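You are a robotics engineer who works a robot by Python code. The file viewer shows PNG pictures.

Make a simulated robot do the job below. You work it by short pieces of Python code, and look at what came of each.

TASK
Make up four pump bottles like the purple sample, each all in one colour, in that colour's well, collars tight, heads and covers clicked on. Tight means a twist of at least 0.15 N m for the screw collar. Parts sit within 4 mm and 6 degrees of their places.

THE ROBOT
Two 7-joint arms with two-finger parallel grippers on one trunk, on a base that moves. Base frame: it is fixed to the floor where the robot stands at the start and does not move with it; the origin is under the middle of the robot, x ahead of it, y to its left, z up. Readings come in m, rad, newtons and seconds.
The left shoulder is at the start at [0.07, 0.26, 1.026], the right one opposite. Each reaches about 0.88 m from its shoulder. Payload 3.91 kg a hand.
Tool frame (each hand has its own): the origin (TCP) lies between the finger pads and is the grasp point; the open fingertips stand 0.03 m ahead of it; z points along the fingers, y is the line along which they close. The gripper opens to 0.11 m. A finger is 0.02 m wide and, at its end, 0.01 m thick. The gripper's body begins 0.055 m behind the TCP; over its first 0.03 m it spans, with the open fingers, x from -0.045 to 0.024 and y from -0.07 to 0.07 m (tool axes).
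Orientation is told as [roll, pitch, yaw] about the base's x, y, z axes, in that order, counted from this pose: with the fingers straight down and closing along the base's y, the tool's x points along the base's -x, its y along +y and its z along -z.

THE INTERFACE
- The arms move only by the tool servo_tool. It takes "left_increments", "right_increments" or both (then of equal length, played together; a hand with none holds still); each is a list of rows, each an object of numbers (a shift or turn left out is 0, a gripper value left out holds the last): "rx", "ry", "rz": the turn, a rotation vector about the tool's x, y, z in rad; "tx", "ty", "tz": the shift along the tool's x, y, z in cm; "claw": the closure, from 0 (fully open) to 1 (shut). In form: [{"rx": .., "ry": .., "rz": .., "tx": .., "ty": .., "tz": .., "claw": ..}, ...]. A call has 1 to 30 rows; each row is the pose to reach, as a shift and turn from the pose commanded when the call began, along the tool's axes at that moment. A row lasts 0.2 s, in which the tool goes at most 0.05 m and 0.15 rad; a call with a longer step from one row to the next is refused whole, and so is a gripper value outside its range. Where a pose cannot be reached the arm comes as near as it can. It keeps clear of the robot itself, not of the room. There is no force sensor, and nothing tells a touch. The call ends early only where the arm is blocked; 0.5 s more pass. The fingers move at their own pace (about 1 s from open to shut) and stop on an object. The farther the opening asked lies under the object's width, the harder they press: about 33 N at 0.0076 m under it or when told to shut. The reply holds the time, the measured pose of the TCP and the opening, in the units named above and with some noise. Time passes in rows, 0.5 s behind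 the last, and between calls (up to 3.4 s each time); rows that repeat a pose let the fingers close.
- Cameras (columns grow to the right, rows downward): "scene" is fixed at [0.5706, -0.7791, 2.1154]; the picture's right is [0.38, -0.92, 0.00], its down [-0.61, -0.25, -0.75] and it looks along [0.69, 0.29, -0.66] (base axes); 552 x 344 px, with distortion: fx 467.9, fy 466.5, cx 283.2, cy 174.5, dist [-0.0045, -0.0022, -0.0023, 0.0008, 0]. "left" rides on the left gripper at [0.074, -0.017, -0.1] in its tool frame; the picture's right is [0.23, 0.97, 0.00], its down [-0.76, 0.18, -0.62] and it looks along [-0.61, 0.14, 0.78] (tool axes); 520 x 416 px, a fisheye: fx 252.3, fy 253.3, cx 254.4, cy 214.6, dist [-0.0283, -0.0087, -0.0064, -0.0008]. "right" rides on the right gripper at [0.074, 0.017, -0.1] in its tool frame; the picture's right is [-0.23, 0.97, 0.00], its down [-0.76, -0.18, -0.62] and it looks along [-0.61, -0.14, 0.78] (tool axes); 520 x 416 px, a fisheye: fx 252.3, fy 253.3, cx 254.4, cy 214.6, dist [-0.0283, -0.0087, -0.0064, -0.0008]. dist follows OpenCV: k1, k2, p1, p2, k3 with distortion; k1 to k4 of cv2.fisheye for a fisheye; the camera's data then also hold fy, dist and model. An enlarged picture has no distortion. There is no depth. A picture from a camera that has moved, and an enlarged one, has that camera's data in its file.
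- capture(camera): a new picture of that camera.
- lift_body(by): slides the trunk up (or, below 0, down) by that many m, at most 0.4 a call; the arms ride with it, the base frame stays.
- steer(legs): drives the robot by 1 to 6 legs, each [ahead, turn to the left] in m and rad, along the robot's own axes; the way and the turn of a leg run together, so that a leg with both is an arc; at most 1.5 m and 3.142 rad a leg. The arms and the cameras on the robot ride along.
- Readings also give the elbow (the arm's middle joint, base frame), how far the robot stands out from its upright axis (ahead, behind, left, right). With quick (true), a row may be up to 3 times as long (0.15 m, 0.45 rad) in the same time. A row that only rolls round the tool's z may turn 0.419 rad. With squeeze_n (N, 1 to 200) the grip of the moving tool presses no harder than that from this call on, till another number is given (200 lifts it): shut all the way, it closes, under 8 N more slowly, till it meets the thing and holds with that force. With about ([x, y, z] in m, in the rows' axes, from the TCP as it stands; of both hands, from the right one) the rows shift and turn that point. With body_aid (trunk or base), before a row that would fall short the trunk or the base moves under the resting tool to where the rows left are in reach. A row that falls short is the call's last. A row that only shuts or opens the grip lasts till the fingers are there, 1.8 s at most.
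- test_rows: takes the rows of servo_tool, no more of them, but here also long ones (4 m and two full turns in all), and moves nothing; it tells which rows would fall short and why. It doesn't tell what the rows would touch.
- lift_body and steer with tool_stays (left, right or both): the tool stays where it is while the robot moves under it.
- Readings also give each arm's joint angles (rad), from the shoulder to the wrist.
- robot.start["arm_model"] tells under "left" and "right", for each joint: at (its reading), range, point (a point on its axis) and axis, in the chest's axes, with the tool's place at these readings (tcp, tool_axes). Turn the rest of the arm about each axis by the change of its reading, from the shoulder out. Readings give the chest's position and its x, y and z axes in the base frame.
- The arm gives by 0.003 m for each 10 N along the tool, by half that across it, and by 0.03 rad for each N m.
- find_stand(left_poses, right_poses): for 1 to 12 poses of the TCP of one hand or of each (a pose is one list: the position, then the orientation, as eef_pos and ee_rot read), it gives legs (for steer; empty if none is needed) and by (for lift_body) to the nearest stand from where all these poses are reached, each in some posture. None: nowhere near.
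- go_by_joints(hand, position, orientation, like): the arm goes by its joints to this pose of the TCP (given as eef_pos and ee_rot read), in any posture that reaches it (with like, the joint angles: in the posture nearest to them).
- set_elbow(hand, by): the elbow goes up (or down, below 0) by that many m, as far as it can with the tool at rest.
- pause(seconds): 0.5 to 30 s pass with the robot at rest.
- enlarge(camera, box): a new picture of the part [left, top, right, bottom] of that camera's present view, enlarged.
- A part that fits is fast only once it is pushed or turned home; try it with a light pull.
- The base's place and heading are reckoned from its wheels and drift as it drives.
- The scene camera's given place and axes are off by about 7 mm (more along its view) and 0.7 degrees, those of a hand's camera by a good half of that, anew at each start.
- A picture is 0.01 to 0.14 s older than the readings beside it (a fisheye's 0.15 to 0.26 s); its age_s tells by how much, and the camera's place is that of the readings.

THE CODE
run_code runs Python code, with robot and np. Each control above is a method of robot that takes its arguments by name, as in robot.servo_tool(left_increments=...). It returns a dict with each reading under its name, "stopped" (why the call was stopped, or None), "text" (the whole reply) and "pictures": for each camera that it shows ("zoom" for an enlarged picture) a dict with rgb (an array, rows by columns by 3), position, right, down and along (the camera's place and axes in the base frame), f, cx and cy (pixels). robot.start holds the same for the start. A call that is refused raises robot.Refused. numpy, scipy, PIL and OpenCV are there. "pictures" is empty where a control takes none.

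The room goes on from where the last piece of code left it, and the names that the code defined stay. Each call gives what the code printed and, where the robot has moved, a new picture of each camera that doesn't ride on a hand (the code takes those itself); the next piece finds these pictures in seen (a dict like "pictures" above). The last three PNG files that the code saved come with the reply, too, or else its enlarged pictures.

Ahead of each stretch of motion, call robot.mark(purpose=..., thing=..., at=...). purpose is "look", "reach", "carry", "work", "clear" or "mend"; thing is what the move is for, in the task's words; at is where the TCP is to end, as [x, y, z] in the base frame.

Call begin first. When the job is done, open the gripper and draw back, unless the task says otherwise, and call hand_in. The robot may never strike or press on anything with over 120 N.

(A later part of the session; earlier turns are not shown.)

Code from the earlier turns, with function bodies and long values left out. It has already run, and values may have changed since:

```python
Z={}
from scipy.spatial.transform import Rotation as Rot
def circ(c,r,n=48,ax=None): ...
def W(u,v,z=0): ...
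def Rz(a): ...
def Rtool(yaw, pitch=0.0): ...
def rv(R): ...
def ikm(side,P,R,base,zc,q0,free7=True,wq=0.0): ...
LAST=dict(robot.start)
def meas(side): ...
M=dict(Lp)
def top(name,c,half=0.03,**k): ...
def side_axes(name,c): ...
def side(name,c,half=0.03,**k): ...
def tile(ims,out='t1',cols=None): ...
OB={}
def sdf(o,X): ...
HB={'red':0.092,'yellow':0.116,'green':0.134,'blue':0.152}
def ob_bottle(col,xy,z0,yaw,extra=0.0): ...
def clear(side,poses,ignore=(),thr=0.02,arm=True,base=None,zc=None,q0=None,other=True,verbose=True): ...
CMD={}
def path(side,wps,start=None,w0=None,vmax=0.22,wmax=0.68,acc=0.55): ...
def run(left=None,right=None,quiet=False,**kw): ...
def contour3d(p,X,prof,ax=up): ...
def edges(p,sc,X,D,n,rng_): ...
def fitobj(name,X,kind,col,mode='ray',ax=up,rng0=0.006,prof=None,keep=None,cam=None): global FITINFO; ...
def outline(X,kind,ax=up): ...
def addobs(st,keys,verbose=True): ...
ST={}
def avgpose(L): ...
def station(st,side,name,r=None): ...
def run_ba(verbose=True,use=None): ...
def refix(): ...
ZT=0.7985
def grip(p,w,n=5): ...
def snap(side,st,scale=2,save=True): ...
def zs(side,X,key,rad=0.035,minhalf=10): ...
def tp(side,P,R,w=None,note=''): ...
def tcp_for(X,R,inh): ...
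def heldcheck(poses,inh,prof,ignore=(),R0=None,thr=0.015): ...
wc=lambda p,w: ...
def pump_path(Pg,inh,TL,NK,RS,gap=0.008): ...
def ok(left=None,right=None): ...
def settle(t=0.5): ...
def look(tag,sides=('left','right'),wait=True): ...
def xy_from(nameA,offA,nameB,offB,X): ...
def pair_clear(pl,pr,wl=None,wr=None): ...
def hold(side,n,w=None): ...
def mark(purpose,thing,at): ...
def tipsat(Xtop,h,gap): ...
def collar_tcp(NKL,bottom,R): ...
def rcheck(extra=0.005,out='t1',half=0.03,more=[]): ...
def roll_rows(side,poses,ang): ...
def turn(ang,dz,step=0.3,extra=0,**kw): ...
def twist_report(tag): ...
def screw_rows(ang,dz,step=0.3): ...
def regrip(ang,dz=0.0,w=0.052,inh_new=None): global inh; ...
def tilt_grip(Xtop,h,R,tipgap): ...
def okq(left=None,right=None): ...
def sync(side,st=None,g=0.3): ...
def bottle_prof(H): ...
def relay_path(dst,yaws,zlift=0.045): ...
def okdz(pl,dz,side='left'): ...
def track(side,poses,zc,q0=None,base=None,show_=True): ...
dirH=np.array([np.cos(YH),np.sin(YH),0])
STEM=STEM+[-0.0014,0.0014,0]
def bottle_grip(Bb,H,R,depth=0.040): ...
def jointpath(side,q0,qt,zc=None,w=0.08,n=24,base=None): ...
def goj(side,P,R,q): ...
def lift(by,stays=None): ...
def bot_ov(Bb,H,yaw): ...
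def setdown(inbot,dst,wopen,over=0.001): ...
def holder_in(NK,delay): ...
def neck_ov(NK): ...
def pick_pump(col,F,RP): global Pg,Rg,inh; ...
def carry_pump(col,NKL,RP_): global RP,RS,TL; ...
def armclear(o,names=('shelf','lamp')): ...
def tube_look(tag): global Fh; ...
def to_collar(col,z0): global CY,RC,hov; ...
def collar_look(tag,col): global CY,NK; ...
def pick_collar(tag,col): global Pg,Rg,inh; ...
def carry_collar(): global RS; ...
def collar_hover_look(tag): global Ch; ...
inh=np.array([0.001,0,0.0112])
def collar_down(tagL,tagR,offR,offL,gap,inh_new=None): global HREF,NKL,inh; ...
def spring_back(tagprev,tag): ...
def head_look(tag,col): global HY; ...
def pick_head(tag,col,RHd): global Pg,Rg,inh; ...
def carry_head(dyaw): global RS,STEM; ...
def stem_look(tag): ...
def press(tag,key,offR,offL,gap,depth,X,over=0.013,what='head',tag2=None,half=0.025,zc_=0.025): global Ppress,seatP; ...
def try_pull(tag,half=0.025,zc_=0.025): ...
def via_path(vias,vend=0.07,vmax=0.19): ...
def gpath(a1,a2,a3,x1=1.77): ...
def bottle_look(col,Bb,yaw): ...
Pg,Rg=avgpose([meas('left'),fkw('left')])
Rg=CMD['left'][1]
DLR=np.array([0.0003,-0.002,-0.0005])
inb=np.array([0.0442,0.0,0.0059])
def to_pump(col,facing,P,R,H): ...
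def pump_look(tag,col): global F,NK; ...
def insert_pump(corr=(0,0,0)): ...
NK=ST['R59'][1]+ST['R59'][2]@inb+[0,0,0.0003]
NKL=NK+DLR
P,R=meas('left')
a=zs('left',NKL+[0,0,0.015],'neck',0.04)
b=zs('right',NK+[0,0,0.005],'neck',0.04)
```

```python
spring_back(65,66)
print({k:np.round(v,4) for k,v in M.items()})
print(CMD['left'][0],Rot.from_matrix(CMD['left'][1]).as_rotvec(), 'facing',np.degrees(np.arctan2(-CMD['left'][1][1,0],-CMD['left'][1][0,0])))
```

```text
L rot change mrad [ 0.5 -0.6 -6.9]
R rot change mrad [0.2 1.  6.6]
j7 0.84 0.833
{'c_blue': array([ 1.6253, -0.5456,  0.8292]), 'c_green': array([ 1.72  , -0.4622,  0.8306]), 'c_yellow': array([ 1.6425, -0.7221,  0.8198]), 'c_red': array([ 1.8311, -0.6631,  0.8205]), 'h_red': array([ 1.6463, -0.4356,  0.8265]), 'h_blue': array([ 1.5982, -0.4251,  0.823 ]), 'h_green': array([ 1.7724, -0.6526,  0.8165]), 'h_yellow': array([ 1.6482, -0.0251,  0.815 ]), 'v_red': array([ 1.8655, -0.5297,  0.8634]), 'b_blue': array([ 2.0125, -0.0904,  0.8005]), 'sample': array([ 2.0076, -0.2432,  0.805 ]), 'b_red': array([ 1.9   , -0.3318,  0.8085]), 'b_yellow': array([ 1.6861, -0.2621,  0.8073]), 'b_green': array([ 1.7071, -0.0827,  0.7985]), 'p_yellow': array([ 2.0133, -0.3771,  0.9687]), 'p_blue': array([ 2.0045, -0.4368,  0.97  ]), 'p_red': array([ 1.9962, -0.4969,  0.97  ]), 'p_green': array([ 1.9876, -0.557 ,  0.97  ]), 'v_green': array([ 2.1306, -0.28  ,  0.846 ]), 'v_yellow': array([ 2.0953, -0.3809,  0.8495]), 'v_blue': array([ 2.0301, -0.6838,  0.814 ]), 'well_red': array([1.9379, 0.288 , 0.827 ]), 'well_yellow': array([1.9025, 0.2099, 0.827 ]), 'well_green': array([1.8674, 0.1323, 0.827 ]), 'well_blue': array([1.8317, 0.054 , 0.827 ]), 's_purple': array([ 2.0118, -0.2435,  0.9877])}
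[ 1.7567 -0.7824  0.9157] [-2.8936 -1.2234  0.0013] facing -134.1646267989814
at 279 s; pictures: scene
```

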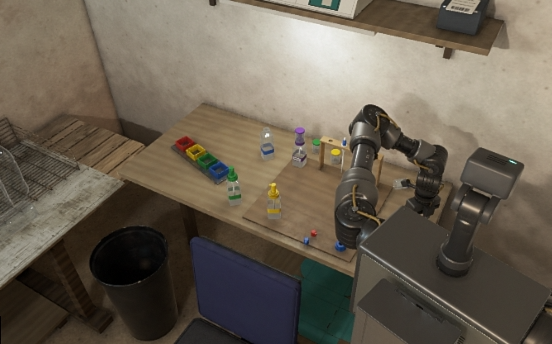

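```python
Pc,Rc=CMD['left']; run(left=[(Pc,Rc,0.0)],squeeze_n=20,quiet=True)
turn(0.45,-0.0001,step=0.23,squeeze_n=20)
twist_report(67)
b=zs('right',NK+[0,0,0.005],'neck',0.04)
spring_back(67,68)
tile([side('R65_neck',NK+[0,0,0.005],0.03,grid=0.005),side(b,NK+[0,0,0.005],0.03,grid=0.005)],'t1')
print(OB.keys())
```

```text
dev mm [ 0.  -0.7  0.7] rot mrad [-1.   2.7  8.2] bottom [ -0.   -0.7 -10.9] j7 0.4 w 0.0391
holder mm [ 0.4 -0.3 -0.3] mrad [-0.3 -0.4 -8.9] w 0.0494
L rot change mrad [ 1.1  0.8 -5.1]
R rot change mrad [1.1 0.7 6.8]
j7 0.4 0.393
dict_keys(['table', 'board', 'wall', 'shelf', 'chair', 'plank', 'post1', 'post-1', 'sample', 'sample_top', 'h_red', 'v_red', 'v_yellow', 'v_green', 'b_blue', 'n_blue', 'p_blue', 'c_blue', 'h_blue', 'v_blue', 'wells', 'b_yellow', 'n_yellow', 'lamp', 'b_green', 'n_green', 'b_red', 'n_red'])
at 283 s; pictures: scene, t1.png
```

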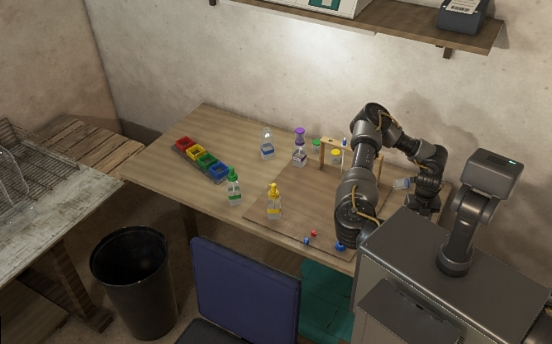

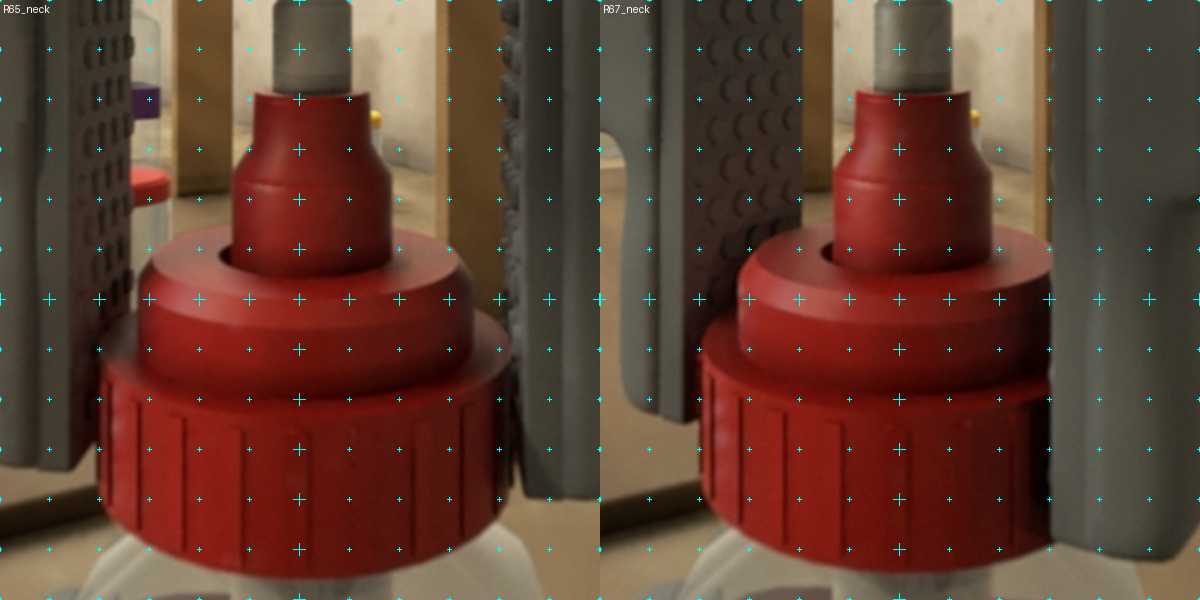

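```python
NK=ST['R68'][1]+ST['R68'][2]@inb+[0,0,0.0003]; NKL=NK+DLR; print(NK)
HY=M['h_red'].copy(); RHd=Rtool(np.radians(-115),np.radians(22))
G=tilt_grip(HY,0.0197,RHd,0.003); pre=G+[0,0,0.035]-0.008*RHd[:,2]
P,R=CMD['left']
upP=P+[0,0,0.06]
v=pre-upP; v[2]=0; v/=np.linalg.norm(v)
pl=path('left',[dict(P=upP,b=0.025,v=0.14),dict(P=upP+0.5*(pre-upP)+[0,0,0.03],R=Rtool(np.radians(-132),np.radians(12)),b=0.1),dict(P=pre+[0,0,0.035]-0.02*v,R=RHd,w=0.04,b=0.03),dict(P=pre,v=0.1)],w0=0.05)
clear('left',pl); print(okq(pl))
PR,RR=CMD['right']; pr=[(PR,RR,0.0)]*3+[(PR,RR,0.075)]*5+path('right',[dict(P=PR-0.085*dirH,w=0.08,v=0.12)],w0=0.075)
print(len(pl),len(pr),pair_clear(pl,pr),okq(None,pr))
```

```text
[ 1.7576 -0.7807  0.893 ]
left n 13 margin (np.float64(0.17), 8) j7 [0.4  0.18 0.52 0.18] near: {'finger-n_red': (0.004, 0), 'cam-n_yellow': (0.004, 12)}
OK
hands nearest (0.036, 0)
13 13 0.036 OK
at 283 s; pictures: scene
```

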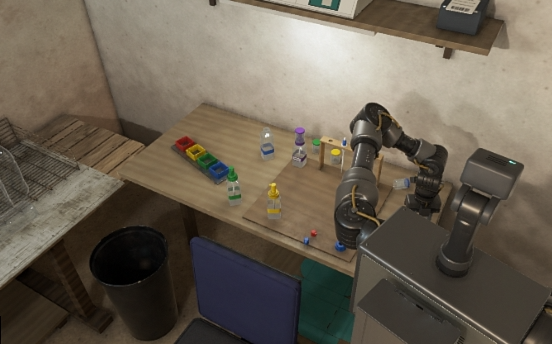

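```python
for f,p in [(-115,22),(-115,12),(-115,5),(-100,22),(-90,22),(-95,15),(65,22),(65,10)]:
    R_=Rtool(np.radians(f),np.radians(p)); G=tilt_grip(HY,0.0197,R_,0.003); print(f,p,end=' ')
    clear('left',[(G+[0,0,0.035],R_,0.04),(G,R_,0.034)],thr=0.035,ignore=('board','table','h_red'))
print([k for k in Z if 'h_red' in k or 'hr' in k])
```

```text
-115 22 left n 2 margin (np.float64(0.66), 0) j7 [0.14 0.13 0.14 0.13] near: {'cam-b_yellow': (0.003, 1), 'cam-n_yellow': (0.007, 1), 'finger-h_blue': (0.009, 1)}
-115 12 left n 2 margin (np.float64(0.54), 0) j7 [0.25 0.22 0.25 0.22] near: {'finger-h_blue': (0.009, 1), 'cam-b_yellow': (0.021, 1), 'cam-n_yellow': (0.027, 1)}
-115 5 left n 2 margin (np.float64(0.46), 0) j7 [0.33 0.3  0.33 0.3 ] near: {'finger-h_blue': (0.009, 1)}
-100 22 left n 2 margin (np.float64(0.63), 0) j7 [0.36 0.36 0.36 0.36] near: {'cam-b_yellow': (0.005, 1), 'finger-h_blue': (0.01, 1), 'cam-n_yellow': (0.012, 1)}
-90 22 left n 2 margin (np.float64(0.59), 0) j7 [0.52 0.52 0.52 0.52] near: {'finger-h_blue': (0.009, 1), 'cam-b_yellow': (0.025, 1), 'cam-n_yellow': (0.026, 1)}
-95 15 left n 2 margin (np.float64(0.54), 0) j7 [0.52 0.5  0.52 0.5 ] near: {'finger-h_blue': (0.01, 1), 'cam-b_yellow': (0.024, 1), 'cam-n_yellow': (0.029, 1)}
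65 22 left n 2 margin (np.float64(0.06), 0) j7 [-2.23 -2.3  -2.23 -2.3 ] near: {'finger-h_blue': (0.009, 1)}
65 10 left n 2 margin (np.float64(0.3), 0) j7 [-2.56 -2.6  -2.56 -2.6 ] near: {'finger-h_blue': (0.009, 1)}
['S_h_red', 'L2_h_red', 'R2_h_red', 'R4_h_red']
at 283 s; pictures: none, as the robot has not moved
```

```python
RHd=Rtool(np.radians(-110),np.radians(10))
G=tilt_grip(HY,0.0197,RHd,0.003); pre=G+[0,0,0.035]-0.008*RHd[:,2]
v=pre-upP; v[2]=0; v/=np.linalg.norm(v)
pl=path('left',[dict(P=upP,b=0.025,v=0.14),dict(P=upP+0.5*(pre-upP)+[0,0,0.03],R=Rtool(np.radians(-132),np.radians(6)),b=0.1),dict(P=pre+[0,0,0.035]-0.03*v,R=RHd,w=0.036,b=0.03),dict(P=pre,v=0.1)],w0=0.05)
clear('left',pl,thr=0.03); ok(pl,pr)
mark('reach','the red head',G)
run(left=pl,right=pr)
head_look(69,'red')
```

```text
left n 13 margin (np.float64(0.14), 8) j7 [0.4  0.38 0.59 0.38] near: {'finger-n_red': (0.004, 0), 'finger-b_red': (0.027, 0), 'finger-h_red': (0.028, 12)}
left t 285.7 P [ 1.6486 -0.43    0.8852] err mm [0.5 0.7 1.2] fk [1.7 1.4 0.9] rot mrad [-5.  6.  2.] w 0.0359 q [ 1.79  1.73 -2.12  1.97 -1.23  0.01  0.26] zc 1.244
right t 285.7 P [ 1.6955 -0.8506  0.8491] err mm [ 3.4 -0.6  0.6] fk [ 2.4 -0.2  0.1] rot mrad [ 0. -2. -7.] w 0.0794 q [ 0.95  0.04 -2.1   1.34  0.64 -0.13 -2.05] zc 1.244
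[ 1.6448 -0.438   0.8265] [-0.0014 -0.0024  0.    ] 0.16 0.91 0.9945113815812668
at 286 s; pictures: scene, t1.png
```

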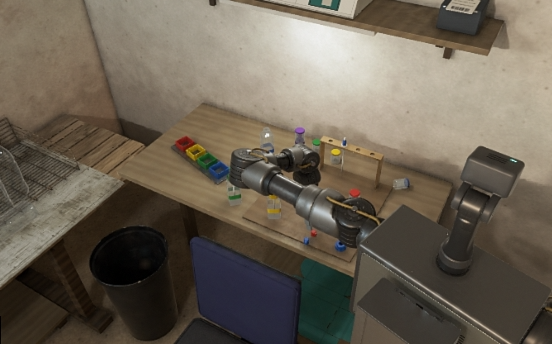

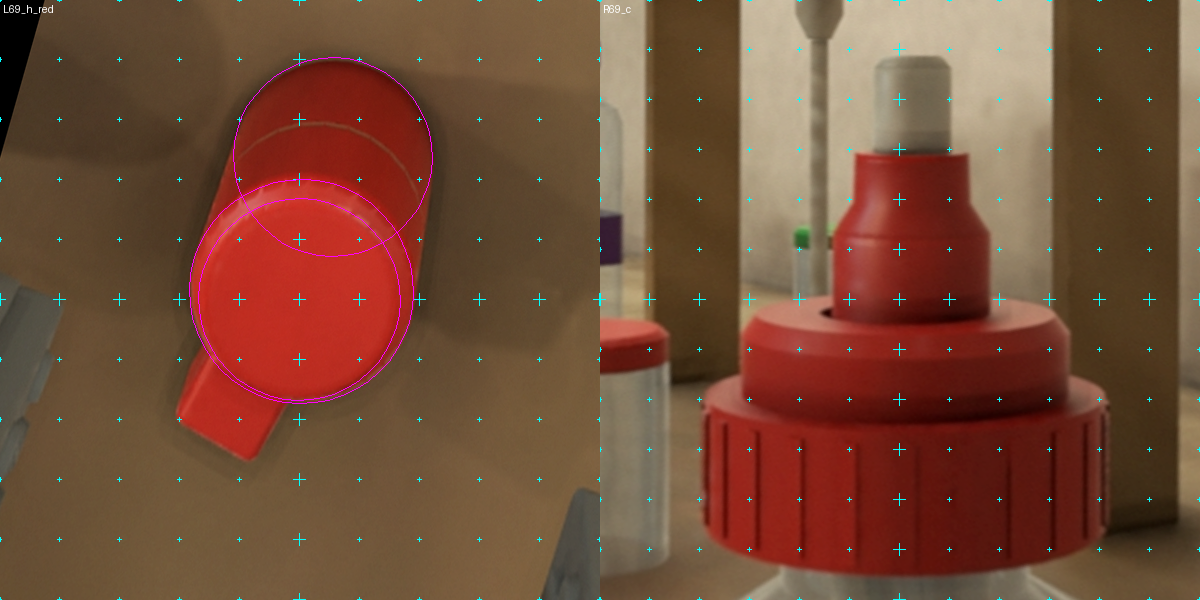

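```python
RHd=Rtool(np.radians(-115),np.radians(10))
pick_head(70,'red',RHd)
NK=NK+0.001*side_axes('R69_c',NK)[0]; NKL=NK+DLR
pl=carry_head(62)
print(pair_clear(wc(pl,0.019),hold('right',len(pl))))
ok(pl)
mark('carry','the red head',pl[-1][0]-[0,0,0.019])
run(left=pl)
stem_look(71)
```

```text
left n 4 margin (9, 0) j7  near: {'finger-board': (0.002, 3), 'finger-h_red': (0.005, 3), 'finger-h_blue': (0.009, 3), 'finger-table': (0.011, 3)}
left t 288.0 P [ 1.6459 -0.4342  0.8421] err mm [-0.6  0.3  1. ] fk [-1.2  0.5 -0.6] rot mrad [-2.  1. -1.] w 0.0179 q [ 1.7   1.66 -2.25  1.92 -1.01 -0.02  0.17] zc 1.244
inh [-0.0015  0.0003  0.0154] 0.23 0.79 0.9829566791198479
left n 13 margin (9, 0) j7  near: {'finger-n_red': (0.014, 12), 'finger-board': (0.016, 0), 'finger-h_blue': (0.016, 0)}
held near: {'n_red': (0.01, 12)}
OK
hands nearest (0.102, 12)
0.102
left t 291.1 P [ 1.755  -0.7802  0.9728] err mm [-0.9  0.   0.2] fk [-0.5  0.4  0.5] rot mrad [-3.  1. -2.] w 0.0178 q [ 1.75  0.79 -1.87  2.04 -1.22 -0.08  2.27] zc 1.2439
[-0.0005  0.0002  0.0096]
at 292 s; pictures: scene, t0.png, t1.png
```

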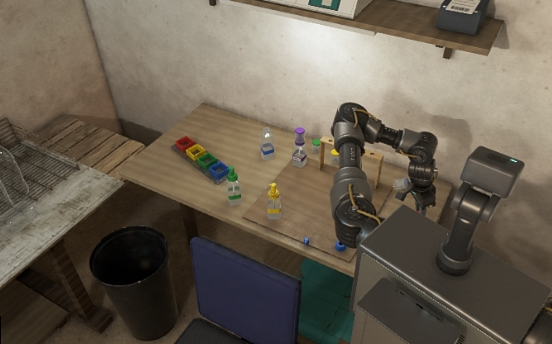

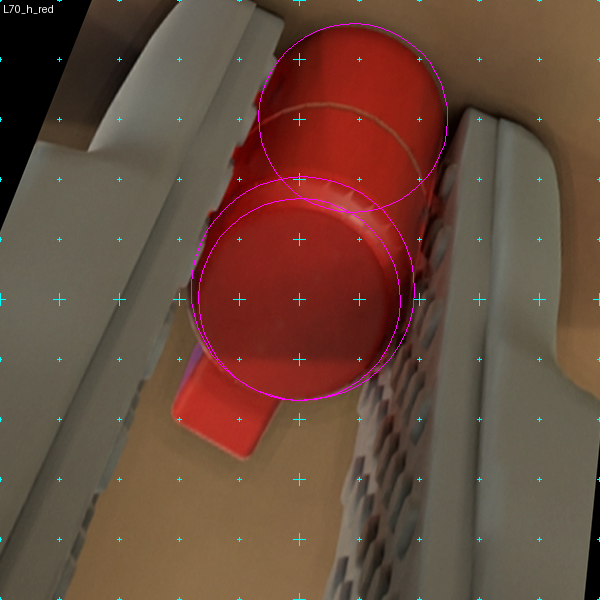

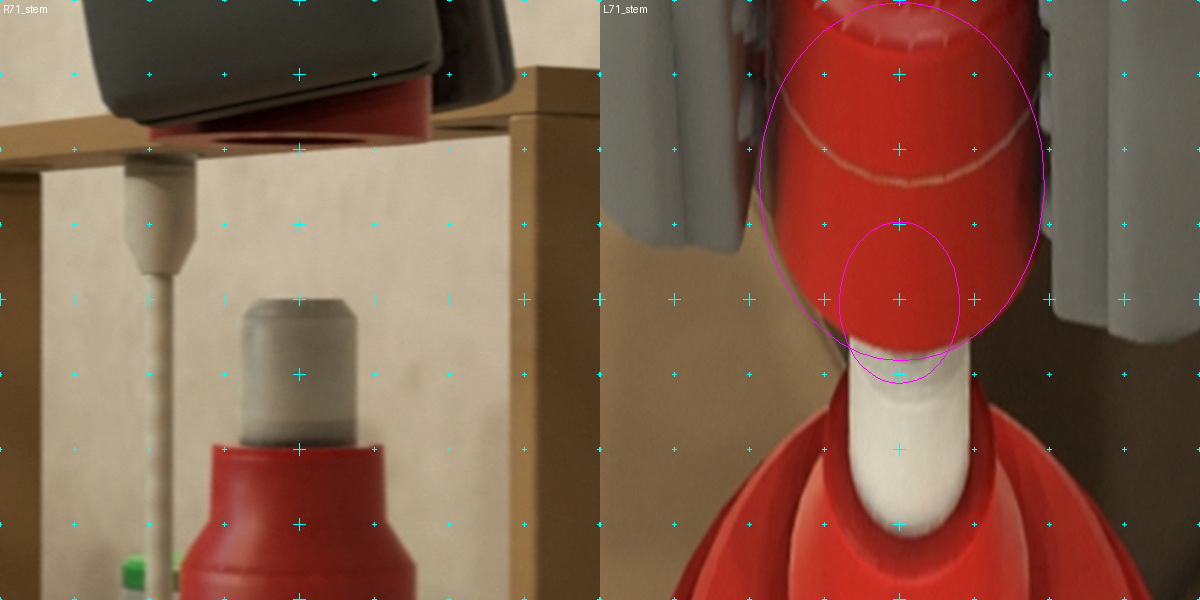

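```python
i1=press(71,'stem',-0.00063,-0.00015,0.0107,0.010,STEM,over=0.013,what='head')
i2=try_pull(72)
tile([i1,i2],'t1')
```

```text
off [-0.0004  0.0006  0.    ]
left t 293.4 P [ 1.7561 -0.7816  0.9513] err mm [-0.2 -0.5 11.8] fk [ 1.   0.6 14. ] rot mrad [ -2. -11.  -1.] w 0.0178 q [ 1.69  0.78 -1.88  2.01 -1.19 -0.13  2.24] zc 1.2455
above seat [ 0.9345 -0.9947  0.2079]
left t 295.2 P [ 1.7577 -0.783   0.9597] err mm [ 0.9 -1.5 -1. ] fk [ 0.4 -1.4 -1. ] rot mrad [-0.  2. -6.] w 0.0182 q [ 1.74  0.78 -1.9   2.02 -1.19 -0.1   2.26] zc 1.2407
up [ 1.3335 -1.3773  7.1302]
at 296 s; pictures: scene, t1.png
```

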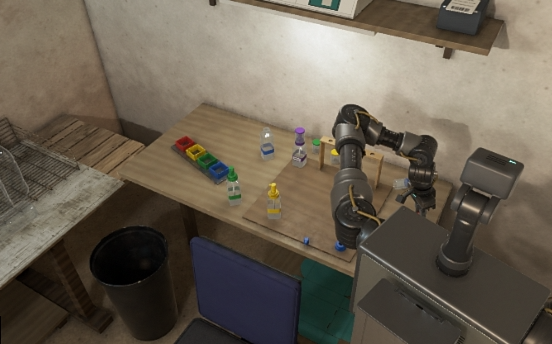

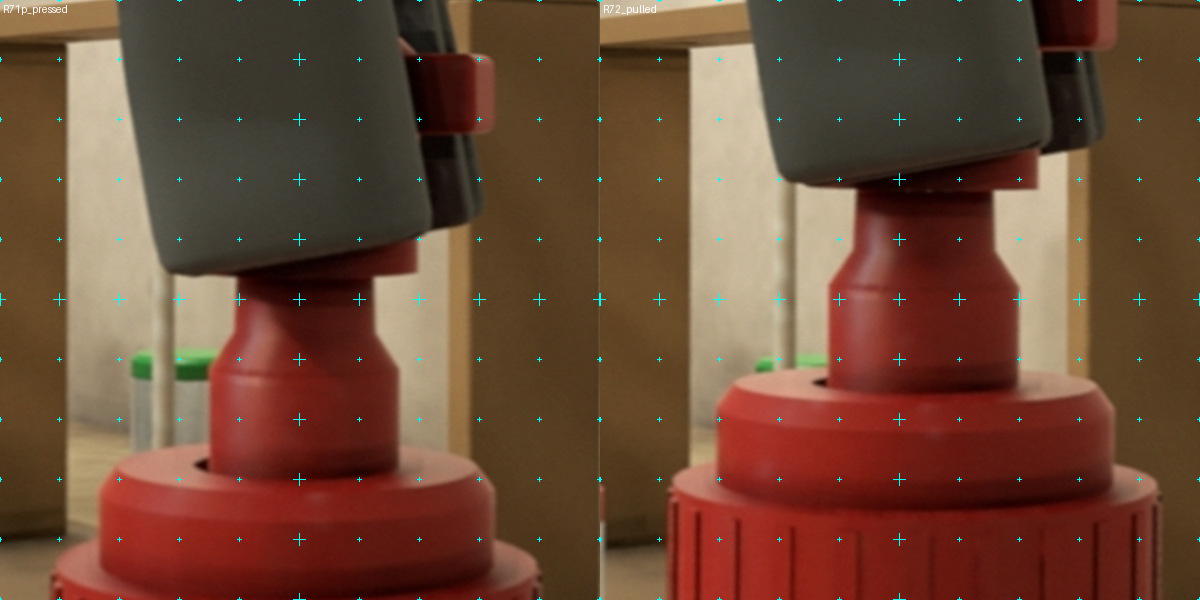

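```python
V=M['v_red']
r=zs('right',V-[0,0,0.028],'v_red',0.05); s_=zs('right',M['s_purple']-[0,0,0.03],'smp',0.05)
ims=[side(n,V-[0,0,0.028],0.04,grid=0.005,over=outline(V,'v')) for n in (r,'L10_v_red')]
if s_: ims.append(side(s_,M['s_purple']-[0,0,0.03],0.04,grid=0.005))
tile(ims,'t1')
```

```text
at 296 s; pictures: t1.png
```

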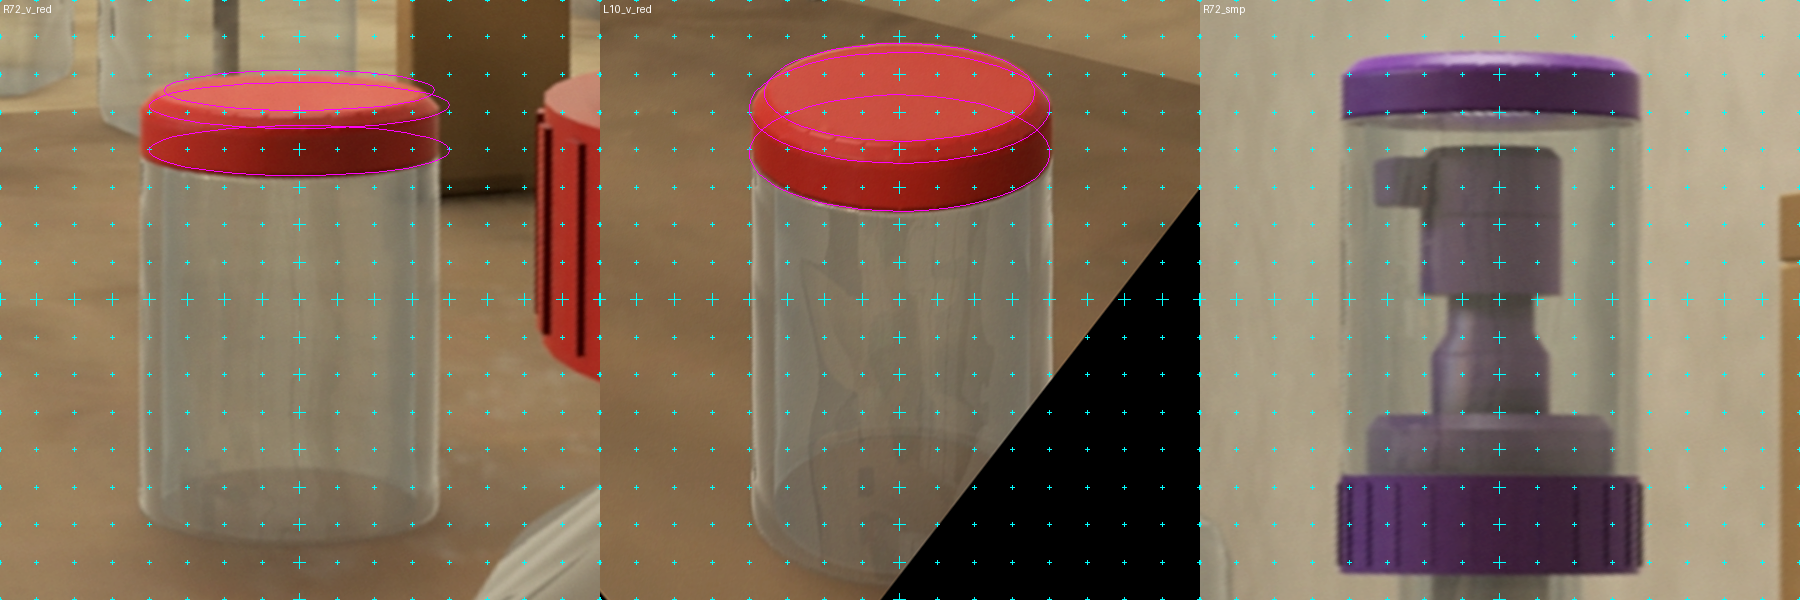

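```python
def cover_tcp(V,R,dz=0.017,ahead=0.010): return np.array(V)-[0,0,dz]-ahead*R[:,2]
VY=M['v_red'].copy(); RV=Rtool(np.radians(-40),np.radians(25))
sync('left'); P,R=CMD['left']; dn=P-[0,0,0.0078]
G=cover_tcp(VY,RV); pre=G+[0,0,0.04]-0.015*RV[:,2]
upP=dn+[0,0,0.035]-0.012*R[:,2]; v=pre-upP; v[2]=0; v/=np.linalg.norm(v)
p0=path('left',[dict(P=dn,v=0.025)])+[(dn,R,0.0),(dn,R,0.042)]
p1=path('left',[dict(P=upP,b=0.02,v=0.12),dict(P=pre+[0,0,0.045]-0.04*v,R=RV,w=0.062,b=0.05),dict(P=pre,v=0.12)],start=(dn,R),w0=0.042)
ob_bottle('red',NK[:2],ZT,np.radians(47),0.046); OB['n_red']
clear('left',p1+[(G,RV,0.058)],thr=0.03); print(okq(p0+p1+[(G+[0,0,0.02],RV,0.06),(G,RV,0.06)]))
```

```text
left n 12 margin (np.float64(0.4), 2) j7 [2.28 1.48 2.28 1.48] near: {'finger-n_red': (0.0, 0), 'finger-v_red': (0.007, 11), 'finger-board': (0.017, 11), 'finger-table': (0.026, 11)}
OK
at 296 s; pictures: scene
```

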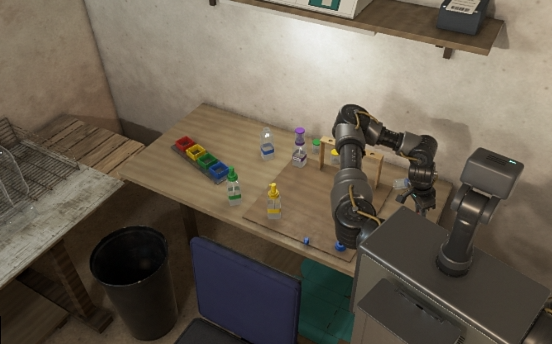

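```python
mark('clear','the red head',dn)
run(left=p0,quiet=True)
mark('reach','the red cover',G)
run(left=p1)
def cover_look(tag,col,right=True):
    global VY
    look(tag); a=zs('left',VY-[0,0,0.01],'v_'+col,0.04); X,e,q=fitobj(a,VY,'v',col,'z'); print(X,X-VY,e,q,FITINFO['scale']); VY=X
    ims=[side(a,X-[0,0,0.02],0.04,grid=0.005,over=outline(X,'v')+[circ(X-[0,0,0.056],0.02)])]
    if right:
        b=zs('right',NK+[0,0,0.022],'c',0.045); ims.append(side(b,NK+[0,0,0.022],0.03,grid=0.005))
    tile(ims,'t1')
cover_look(73,'red')
```

```text
left t 299.7 P [ 1.8541 -0.5221  0.9072] err mm [-3.4  0.8 -1.9] fk [-4.  -0.4 -0.2] rot mrad [3. 1. 2.] w 0.0609 q [ 1.54  1.4  -1.89  1.7  -0.78 -0.05  1.54] zc 1.2456
[ 1.8655 -0.5308  0.8634] [-0.0001 -0.0011  0.    ] 0.09 0.98 0.985684065341575
at 300 s; pictures: scene, t1.png
```

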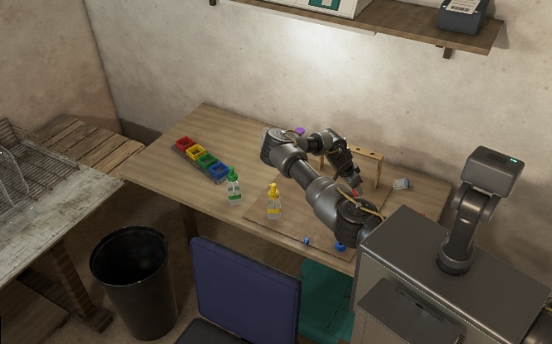

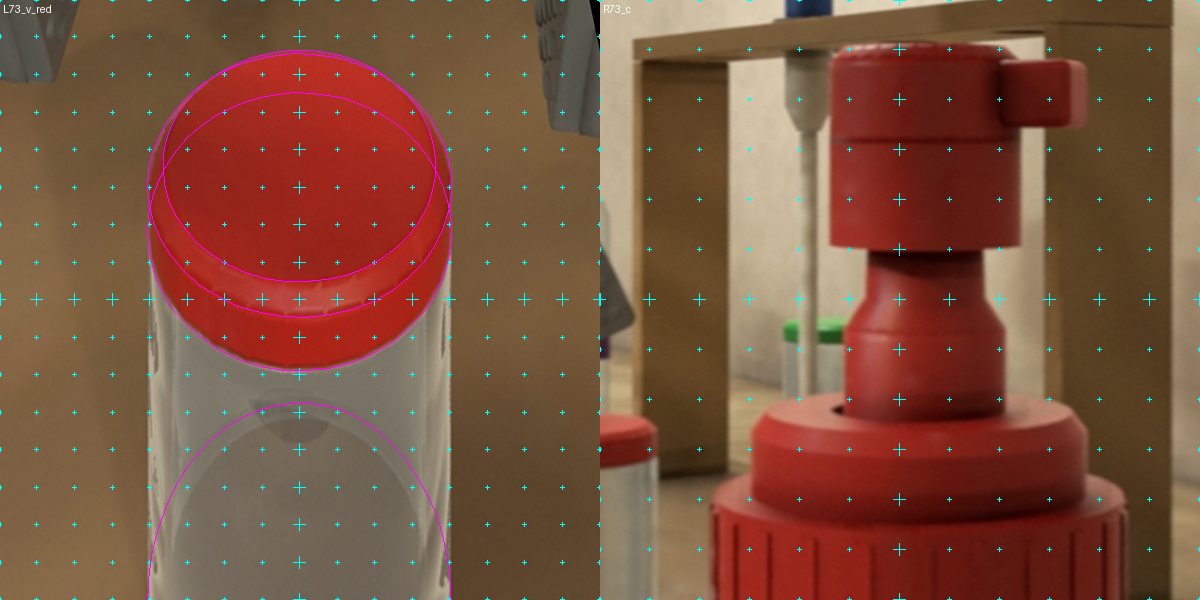

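```python
NK=NK+0.002*side_axes('R73_c',NK)[0]+[0,0,0.0005]; NKL=NK+DLR
def pick_cover(tag,col,RV,w=0.056):
    global inh,Pg,Rg
    sync('left'); G=cover_tcp(VY,RV)
    pl=path('left',[dict(P=G+[0,0,0.022]-0.006*RV[:,2],R=RV,b=0.012),dict(P=G,w=w,v=0.07)],vmax=0.12); clear('left',pl,arm=False,thr=0.012); ok(pl)
    mark('reach','the %s cover'%col,G)
    run(left=pl+[pl[-1]]+[(G,RV,0.0)],squeeze_n=200)
    assert 0.036<LAST['left_width']<0.042
    look(tag,('left',),wait=False); a=zs('left',VY-[0,0,0.01],'v_'+col,0.04); X,e,q=fitobj(a,VY,'v',col,'z'); Pg,Rg=ST['L%s'%tag][1:]; inh=Rg.T@(X-Pg); print('inh',inh,e,q,FITINFO['scale']); OB.pop('v_'+col,None)
    return side(a,X-[0,0,0.02],0.04,grid=0.005,over=outline(X,'v')+[circ(X-[0,0,0.056],0.02)])
i0=pick_cover(74,'red',RV)
NZ=np.array([np.cos(np.radians(-53)),np.sin(np.radians(-53)),0])
sync('left'); RS=Rz(np.radians(-8))@CMD['left'][1]; hv=tcp_for(NKL+0.003*NZ+[0,0,0.056+0.056],RS,inh)
v=hv-Pg; v[2]=0; L=np.linalg.norm(v); v/=L
pl=path('left',[dict(P=Pg+[0,0,0.03],v=0.12,b=0.02),dict(P=hv+[0,0,0.018]-0.09*v,R=RS,b=0.05),dict(P=hv+[0,0,0.018],R=RS,b=0.014),dict(P=hv,v=0.05)],vmax=0.2)
clear('left',wc(pl,0.04)); heldcheck(pl,inh,[(-0.056,0.02),(-0.03,0.02),(0,0.02)],R0=Rg,ignore=('table','board')); print(okq(pl))
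tile([i0],'t0')
```

```text
left n 4 margin (9, 0) j7  near: {'finger-v_red': (0.005, 3)}
left t 302.3 P [ 1.8622 -0.5261  0.8537] err mm [-0.   2.  -1.8] fk [-1.   0.4 -1.8] rot mrad [4. 2. 5.] w 0.0394 q [ 1.49  1.31 -2.04  1.61 -0.6  -0.03  1.54] zc 1.2404
inh [-0.0062 -0.0004 -0.0074] 0.16 0.6 0.9840025575777667
left n 11 margin (np.float64(0.32), 8) j7 [1.49 1.49 2.36 2.36] near: {}
held near: {'n_red': (0.011, 10)}
OK
at 302 s; pictures: scene, t0.png
```

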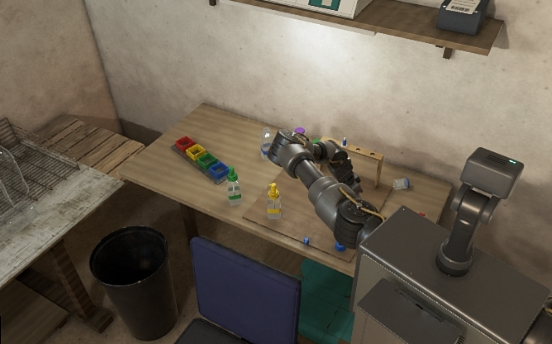

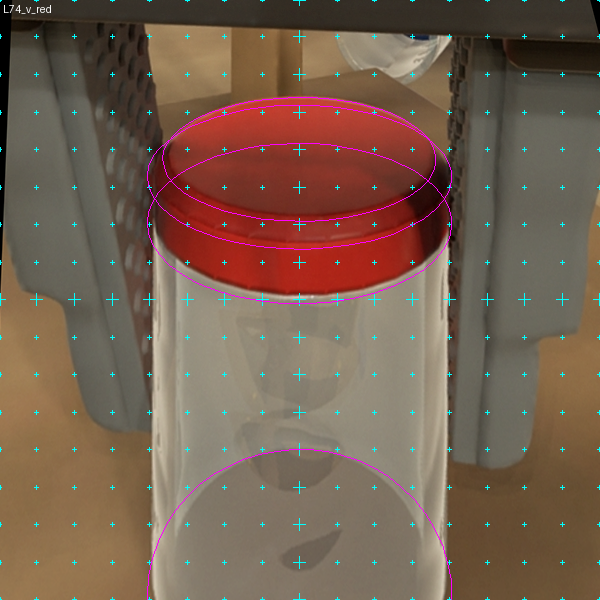

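```python
mark('carry','the red cover',tcp_for(NKL+[0,0,0.058],RS,inh))
run(left=pl)
def cover_hover(tag,zc_=0.035,half=0.035):
    global Vh
    look(tag); P,R=ST['L%s'%tag][1:]; Vh=P+R@inh; print('rim-NKL',Vh-NKL-[0,0,0.056])
    a=zs('left',NKL+[0,0,zc_],'cov',half*1.5); b=zs('right',NK+[0,0,zc_],'cov',half*1.5)
    tile([side(b,NK+[0,0,zc_],half,grid=0.005),side(a,NKL+[0,0,zc_],half,grid=0.005)],'t1')
cover_hover(75,0.04,0.04)
```

```text
left t 305.1 P [ 1.7624 -0.786   0.9997] err mm [ 1.7 -1.1  4.1] fk [ 0.4 -2.8  2.7] rot mrad [-3.  2.  3.] w 0.0394 q [ 1.76  0.91 -1.84  2.19 -1.1  -0.29  2.36] zc 1.2406
rim-NKL [ 0.0044 -0.004   0.0595]
at 306 s; pictures: scene, t1.png
```

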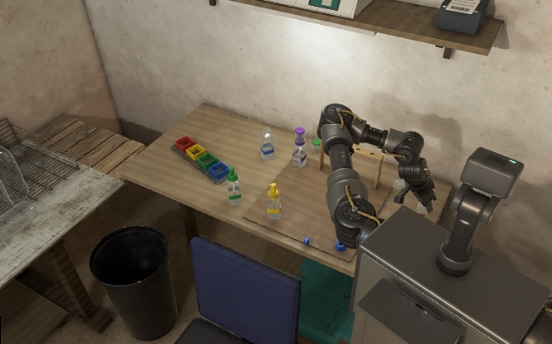

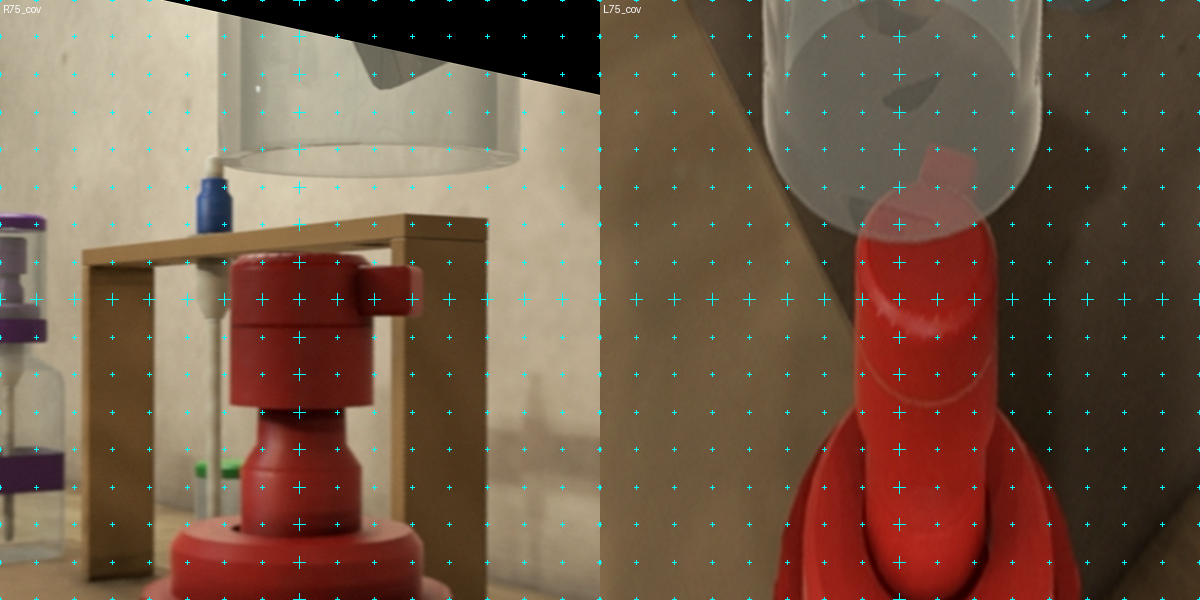

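```python
off=xy_from('R75_cov',0.0097,'L75_cov',-0.0034,NKL); print(off)
sync('left'); P,R=CMD['left']; A=P-off   # centred, rim at +0.0587
pl=path('left',[dict(P=A+0.003*NZ-[0,0,0.004],v=0.04,b=0.003),dict(P=A+0.003*NZ-[0,0,0.026],v=0.05,b=0.004),dict(P=A+0.0008*NZ-[0,0,0.036],v=0.04,b=0.002),dict(P=A+0.0008*NZ-[0,0,0.0405],v=0.03)]); ok(pl)
run(left=pl)
cover_hover(76,0.022,0.03)
```

```text
[ 0.0095 -0.0038  0.    ]
left t 307.2 P [ 1.7537 -0.7833  0.9576] err mm [-0.6  0.1 -1. ] fk [-1.8 -0.2 -0.9] rot mrad [-3.  2.  1.] w 0.0394 q [ 1.66  0.91 -1.88  2.19 -1.02 -0.4   2.31] zc 1.244
rim-NKL [-0.0055 -0.0007  0.0183]
at 308 s; pictures: scene, t1.png
```

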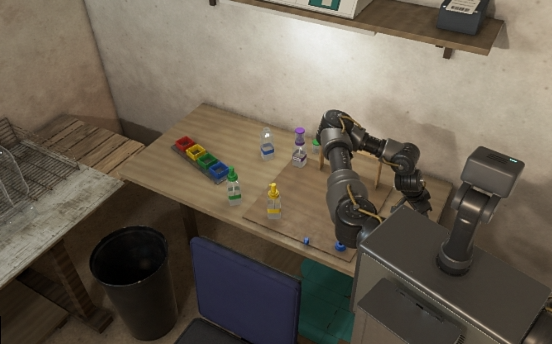

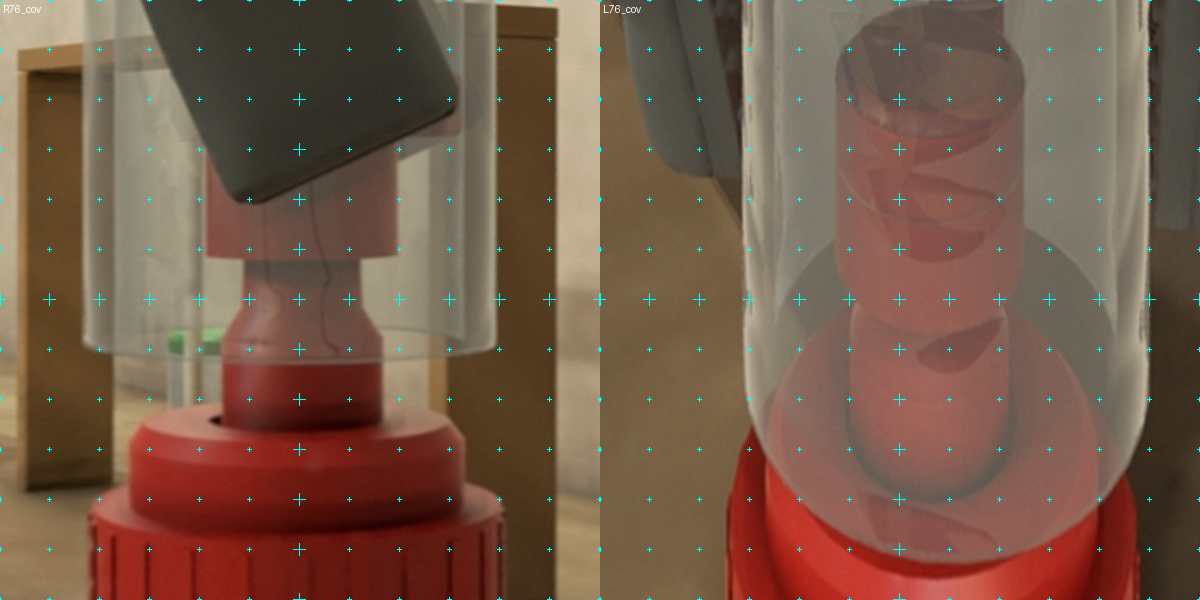

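```python
i1=press(76,'cov',-0.00075,0.0014,0.0075,0.0085,NKL,over=0.013,what='cover',half=0.03,zc_=0.015)
i2=try_pull(77,half=0.03,zc_=0.015)
tile([i1,i2],'t1')
```

```text
off [-0.0015 -0.0006  0.    ]
left t 309.3 P [ 1.7535 -0.7844  0.942 ] err mm [-2.7 -0.3 13. ] fk [-1.3  0.3 12.5] rot mrad [ 1. -6.  4.] w 0.0395 q [ 1.61  0.9  -1.88  2.16 -0.99 -0.43  2.27] zc 1.2433
above seat [-0.3504 -1.2372  0.1238]
left t 311.8 P [ 1.7514 -0.7847  0.9503] err mm [-3.1 -0.7  0.2] fk [-2.8 -0.8  1.1] rot mrad [-2.  3.  1.] w 0.0394 q [ 1.66  0.91 -1.9   2.18 -1.   -0.41  2.3 ] zc 1.2432
up [-2.0901 -0.5076  8.7125]
at 312 s; pictures: scene, t1.png
```

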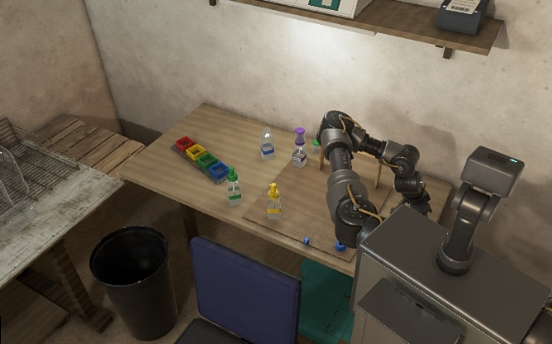

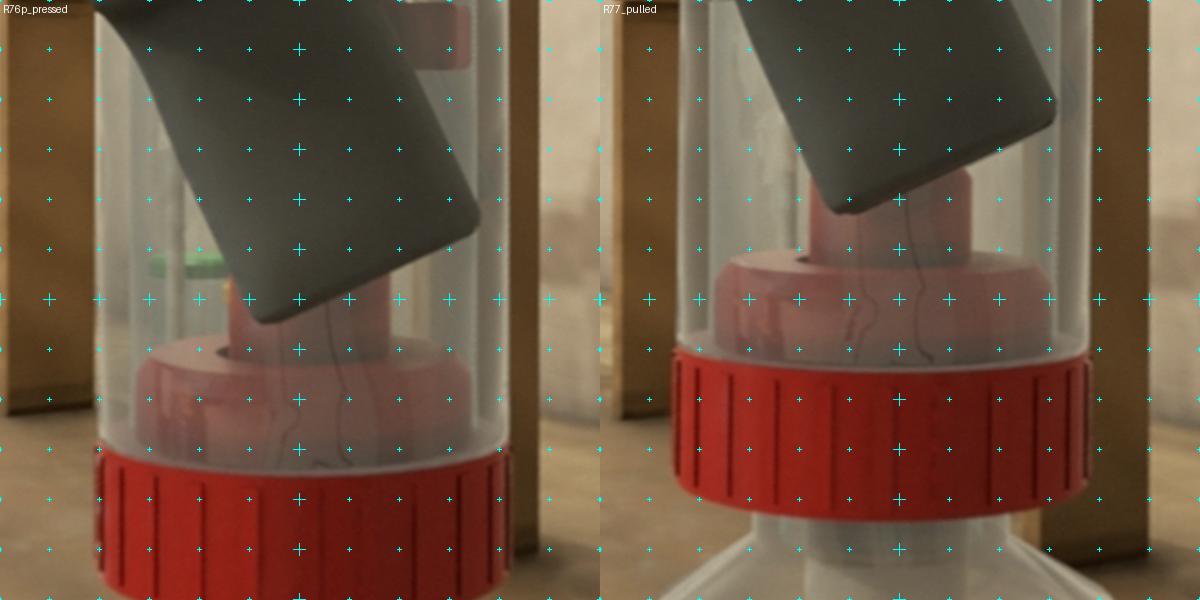

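```python
Pp,Rp=ST['L76p'][1:]; Bb=np.r_[NKL[:2]+[-0.002,-0.0025],ZT]; inbot=Rp.T@(Bb-Pp); print(inbot)
sync('left'); Pg,Rg=CMD['left']
OB.pop('b_red',None); OB.pop('n_red',None)
dst=W(0.225,0.75,ZT); print(dst)
```

```text
[0.0575 0.0004 0.1316]
[ 1.8218 -0.0802  0.7985]
at 312 s; pictures: none, as the robot has not moved
```

```python
B0=Pg+Rg@inbot; print(B0)
for dst,dy in [(W(0.215,0.74,ZT),85),(W(0.215,0.74,ZT),75)]:
    pl=via_path([(B0+[0,0,0.035],0,0.03),(W(0.235,0.25,ZT+0.055),15,0.08),(W(0.235,0.52,ZT+0.055),48,0.08),(dst+[0,0,0.045],dy,0.03),(dst+[0,0,0.008],dy,0)])
    clear('left',wc(pl,0.04),thr=0.035); heldcheck(pl,inbot,[(0,0.035),(0.07,0.035),(0.15,0.02)],R0=Rg,ignore=('table',),thr=0.04); track('left',pl,LAST['chest position'][2]); print(len(pl),okq(pl))
```

```text
[ 1.7548 -0.7871  0.8072]
left n 22 margin (np.float64(0.27), 2) j7 [2.33 2.02 2.33 2.32] near: {'body-n_green': (0.015, 21)}
held near: {'otherhand': (0.039, 0), 'board': (0.04, 18), 'b_green': (0.034, 21)}
zc 1.2432 min margin 0.26 at 3 [ 1.88  1.14 -2.02  2.25 -1.03 -0.3   2.27] end [ 0.76  1.55 -1.05  0.72 -0.94  0.1   1.85] j7 range [1.83 2.35]
22 OK
left n 22 margin (np.float64(0.27), 2) j7 [2.33 2.01 2.33 2.19] near: {'body-n_green': (0.023, 21)}
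held near: {'otherhand': (0.039, 0), 'board': (0.04, 17), 'b_green': (0.034, 19)}
zc 1.2432 min margin 0.26 at 3 [ 1.88  1.14 -2.02  2.25 -1.03 -0.3   2.27] end [ 0.77  1.55 -1.07  0.67 -0.92  0.21  1.67] j7 range [1.63 2.35]
22 OK
at 312 s; pictures: scene
```

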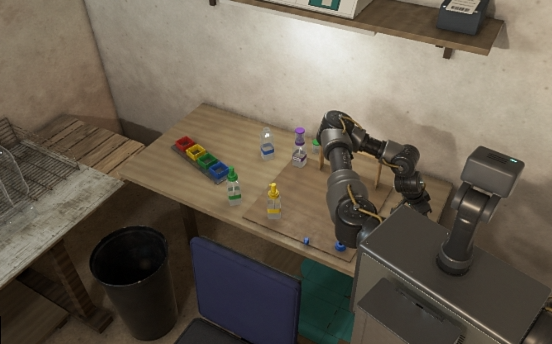

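```python
Bb=np.r_[M['b_blue'][:2],ZT]; H=HB['blue']; base=LAST['robot x, y, heading']
q0=np.array([0.76,1.55,-1.05,0.72,-0.94,0.1,1.85])
for mode in ('body','neck'):
  for zc in (1.245,1.18,1.12,1.06):
    s=''
    for p in (40,50,60,70):
        R_=Rtool(np.radians(47 if mode=='body' else 41),np.radians(p)); G=bottle_grip(Bb,H,R_,0.035) if mode=='body' else Bb+[0,0,H-0.006]-0.021*R_[:,2]
        q,m,pts=ikm('left',G,R_,base,zc,q0,wq=0.05); s+=' p%d m%.2f q4 %.2f d %.3f|'%(p,m,q[3],np.linalg.norm(pts[5]-pts[1]))
    print(mode,zc,s)
```

```text
body 1.245  p40 m-1.37 q4 0.19 d 0.691| p50 m-0.91 q4 0.19 d 0.691| p60 m-0.61 q4 0.20 d 0.691| p70 m-0.53 q4 0.20 d 0.691|
body 1.18  p40 m-1.01 q4 0.19 d 0.691| p50 m-0.47 q4 0.20 d 0.691| p60 m-0.04 q4 0.25 d 0.691| p70 m0.18 q4 0.39 d 0.687|
body 1.12  p40 m-0.82 q4 0.19 d 0.691| p50 m-0.20 q4 0.22 d 0.691| p60 m0.30 q4 0.50 d 0.682| p70 m0.43 q4 0.63 d 0.673|
body 1.06  p40 m-0.77 q4 0.19 d 0.691| p50 m-0.08 q4 0.24 d 0.691| p60 m0.40 q4 0.60 d 0.676| p70 m0.52 q4 0.72 d 0.664|
neck 1.245  p40 m-1.10 q4 0.19 d 0.691| p50 m-0.57 q4 0.20 d 0.691| p60 m-0.20 q4 0.21 d 0.691| p70 m-0.05 q4 0.24 d 0.691|
neck 1.18  p40 m-0.81 q4 0.19 d 0.691| p50 m-0.20 q4 0.22 d 0.691| p60 m0.29 q4 0.49 d 0.683| p70 m0.41 q4 0.61 d 0.675|
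neck 1.12  p40 m-0.70 q4 0.19 d 0.691| p50 m0.01 q4 0.27 d 0.690| p60 m0.42 q4 0.62 d 0.674| p70 m0.54 q4 0.74 d 0.663|
neck 1.06  p40 m-0.72 q4 0.19 d 0.691| p50 m0.05 q4 0.29 d 0.690| p60 m0.46 q4 0.66 d 0.670| p70 m0.59 q4 0.79 d 0.656|
at 312 s; pictures: none, as the robot has not moved
```

```python
for uv in [(0.225,0.74),(0.24,0.77),(0.10,0.86),(0.2,0.82)]:
    ob_bottle('red',W(*uv,ZT)[:2],ZT,np.radians(30),0.058); print(uv)
    for mode,f in (('body',47),('neck',41),('neck',33)):
        R_=Rtool(np.radians(f),np.radians(60)); G=bottle_grip(Bb,H,R_,0.035) if mode=='body' else Bb+[0,0,H-0.006]-0.021*R_[:,2]
        print(' ',mode,f,end=' '); clear('left',[(G,R_,0.05 if mode=='neck' else 0.07)],zc=1.13,q0=q0,thr=0.04,ignore=('b_blue','n_blue'),other=False)
OB.pop('b_red'); OB.pop('n_red')
```

```text
(0.225, 0.74)
  body 47 left n 1 margin (np.float64(0.27), 0) j7 [0.5 0.5 0.5 0.5] near: {'body-sample_top': (0.02, 0), 'fore-n_yellow': (0.021, 0), 'body-sample': (0.024, 0), 'cam-sample': (0.036, 0), 'flange-sample_top': (0.04, 0)}
  neck 41 left n 1 margin (np.float64(0.41), 0) j7 [0.34 0.34 0.34 0.34] near: {'fore-n_yellow': (0.016, 0), 'body-sample_top': (0.031, 0)}
  neck 33 left n 1 margin (np.float64(0.32), 0) j7 [1.92 1.92 1.92 1.92] near: {}
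(0.24, 0.77)
  body 47 left n 1 margin (np.float64(0.27), 0) j7 [0.5 0.5 0.5 0.5] near: {'body-sample_top': (0.02, 0), 'fore-n_yellow': (0.021, 0), 'body-sample': (0.024, 0), 'cam-sample': (0.036, 0), 'flange-sample_top': (0.04, 0)}
  neck 41 left n 1 margin (np.float64(0.41), 0) j7 [0.34 0.34 0.34 0.34] near: {'fore-n_yellow': (0.016, 0), 'body-sample_top': (0.031, 0)}
  neck 33 left n 1 margin (np.float64(0.32), 0) j7 [1.92 1.92 1.92 1.92] near: {}
(0.1, 0.86)
  body 47 left n 1 margin (np.float64(0.27), 0) j7 [0.5 0.5 0.5 0.5] near: {'body-sample_top': (0.02, 0), 'fore-n_yellow': (0.021, 0), 'body-sample': (0.024, 0), 'cam-sample': (0.036, 0), 'flange-sample_top': (0.04, 0)}
  neck 41 left n 1 margin (np.float64(0.41), 0) j7 [0.34 0.34 0.34 0.34] near: {'fore-n_yellow': (0.016, 0), 'body-sample_top': (0.031, 0)}
  neck 33 left n 1 margin (np.float64(0.32), 0) j7 [1.92 1.92 1.92 1.92] near: {}
(0.2, 0.82)
  body 47 left n 1 margin (np.float64(0.27), 0) j7 [0.5 0.5 0.5 0.5] near: {'body-sample_top': (0.02, 0), 'fore-n_yellow': (0.021, 0), 'body-sample': (0.024, 0), 'cam-sample': (0.036, 0), 'flange-sample_top': (0.04, 0)}
  neck 41 left n 1 margin (np.float64(0.41), 0) j7 [0.34 0.34 0.34 0.34] near: {'fore-n_yellow': (0.016, 0), 'body-sample_top': (0.031, 0)}
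  neck 33 left n 1 margin (np.float64(0.32), 0) j7 [1.92 1.92 1.92 1.92] near: {}
at 312 s; pictures: none, as the robot has not moved
```

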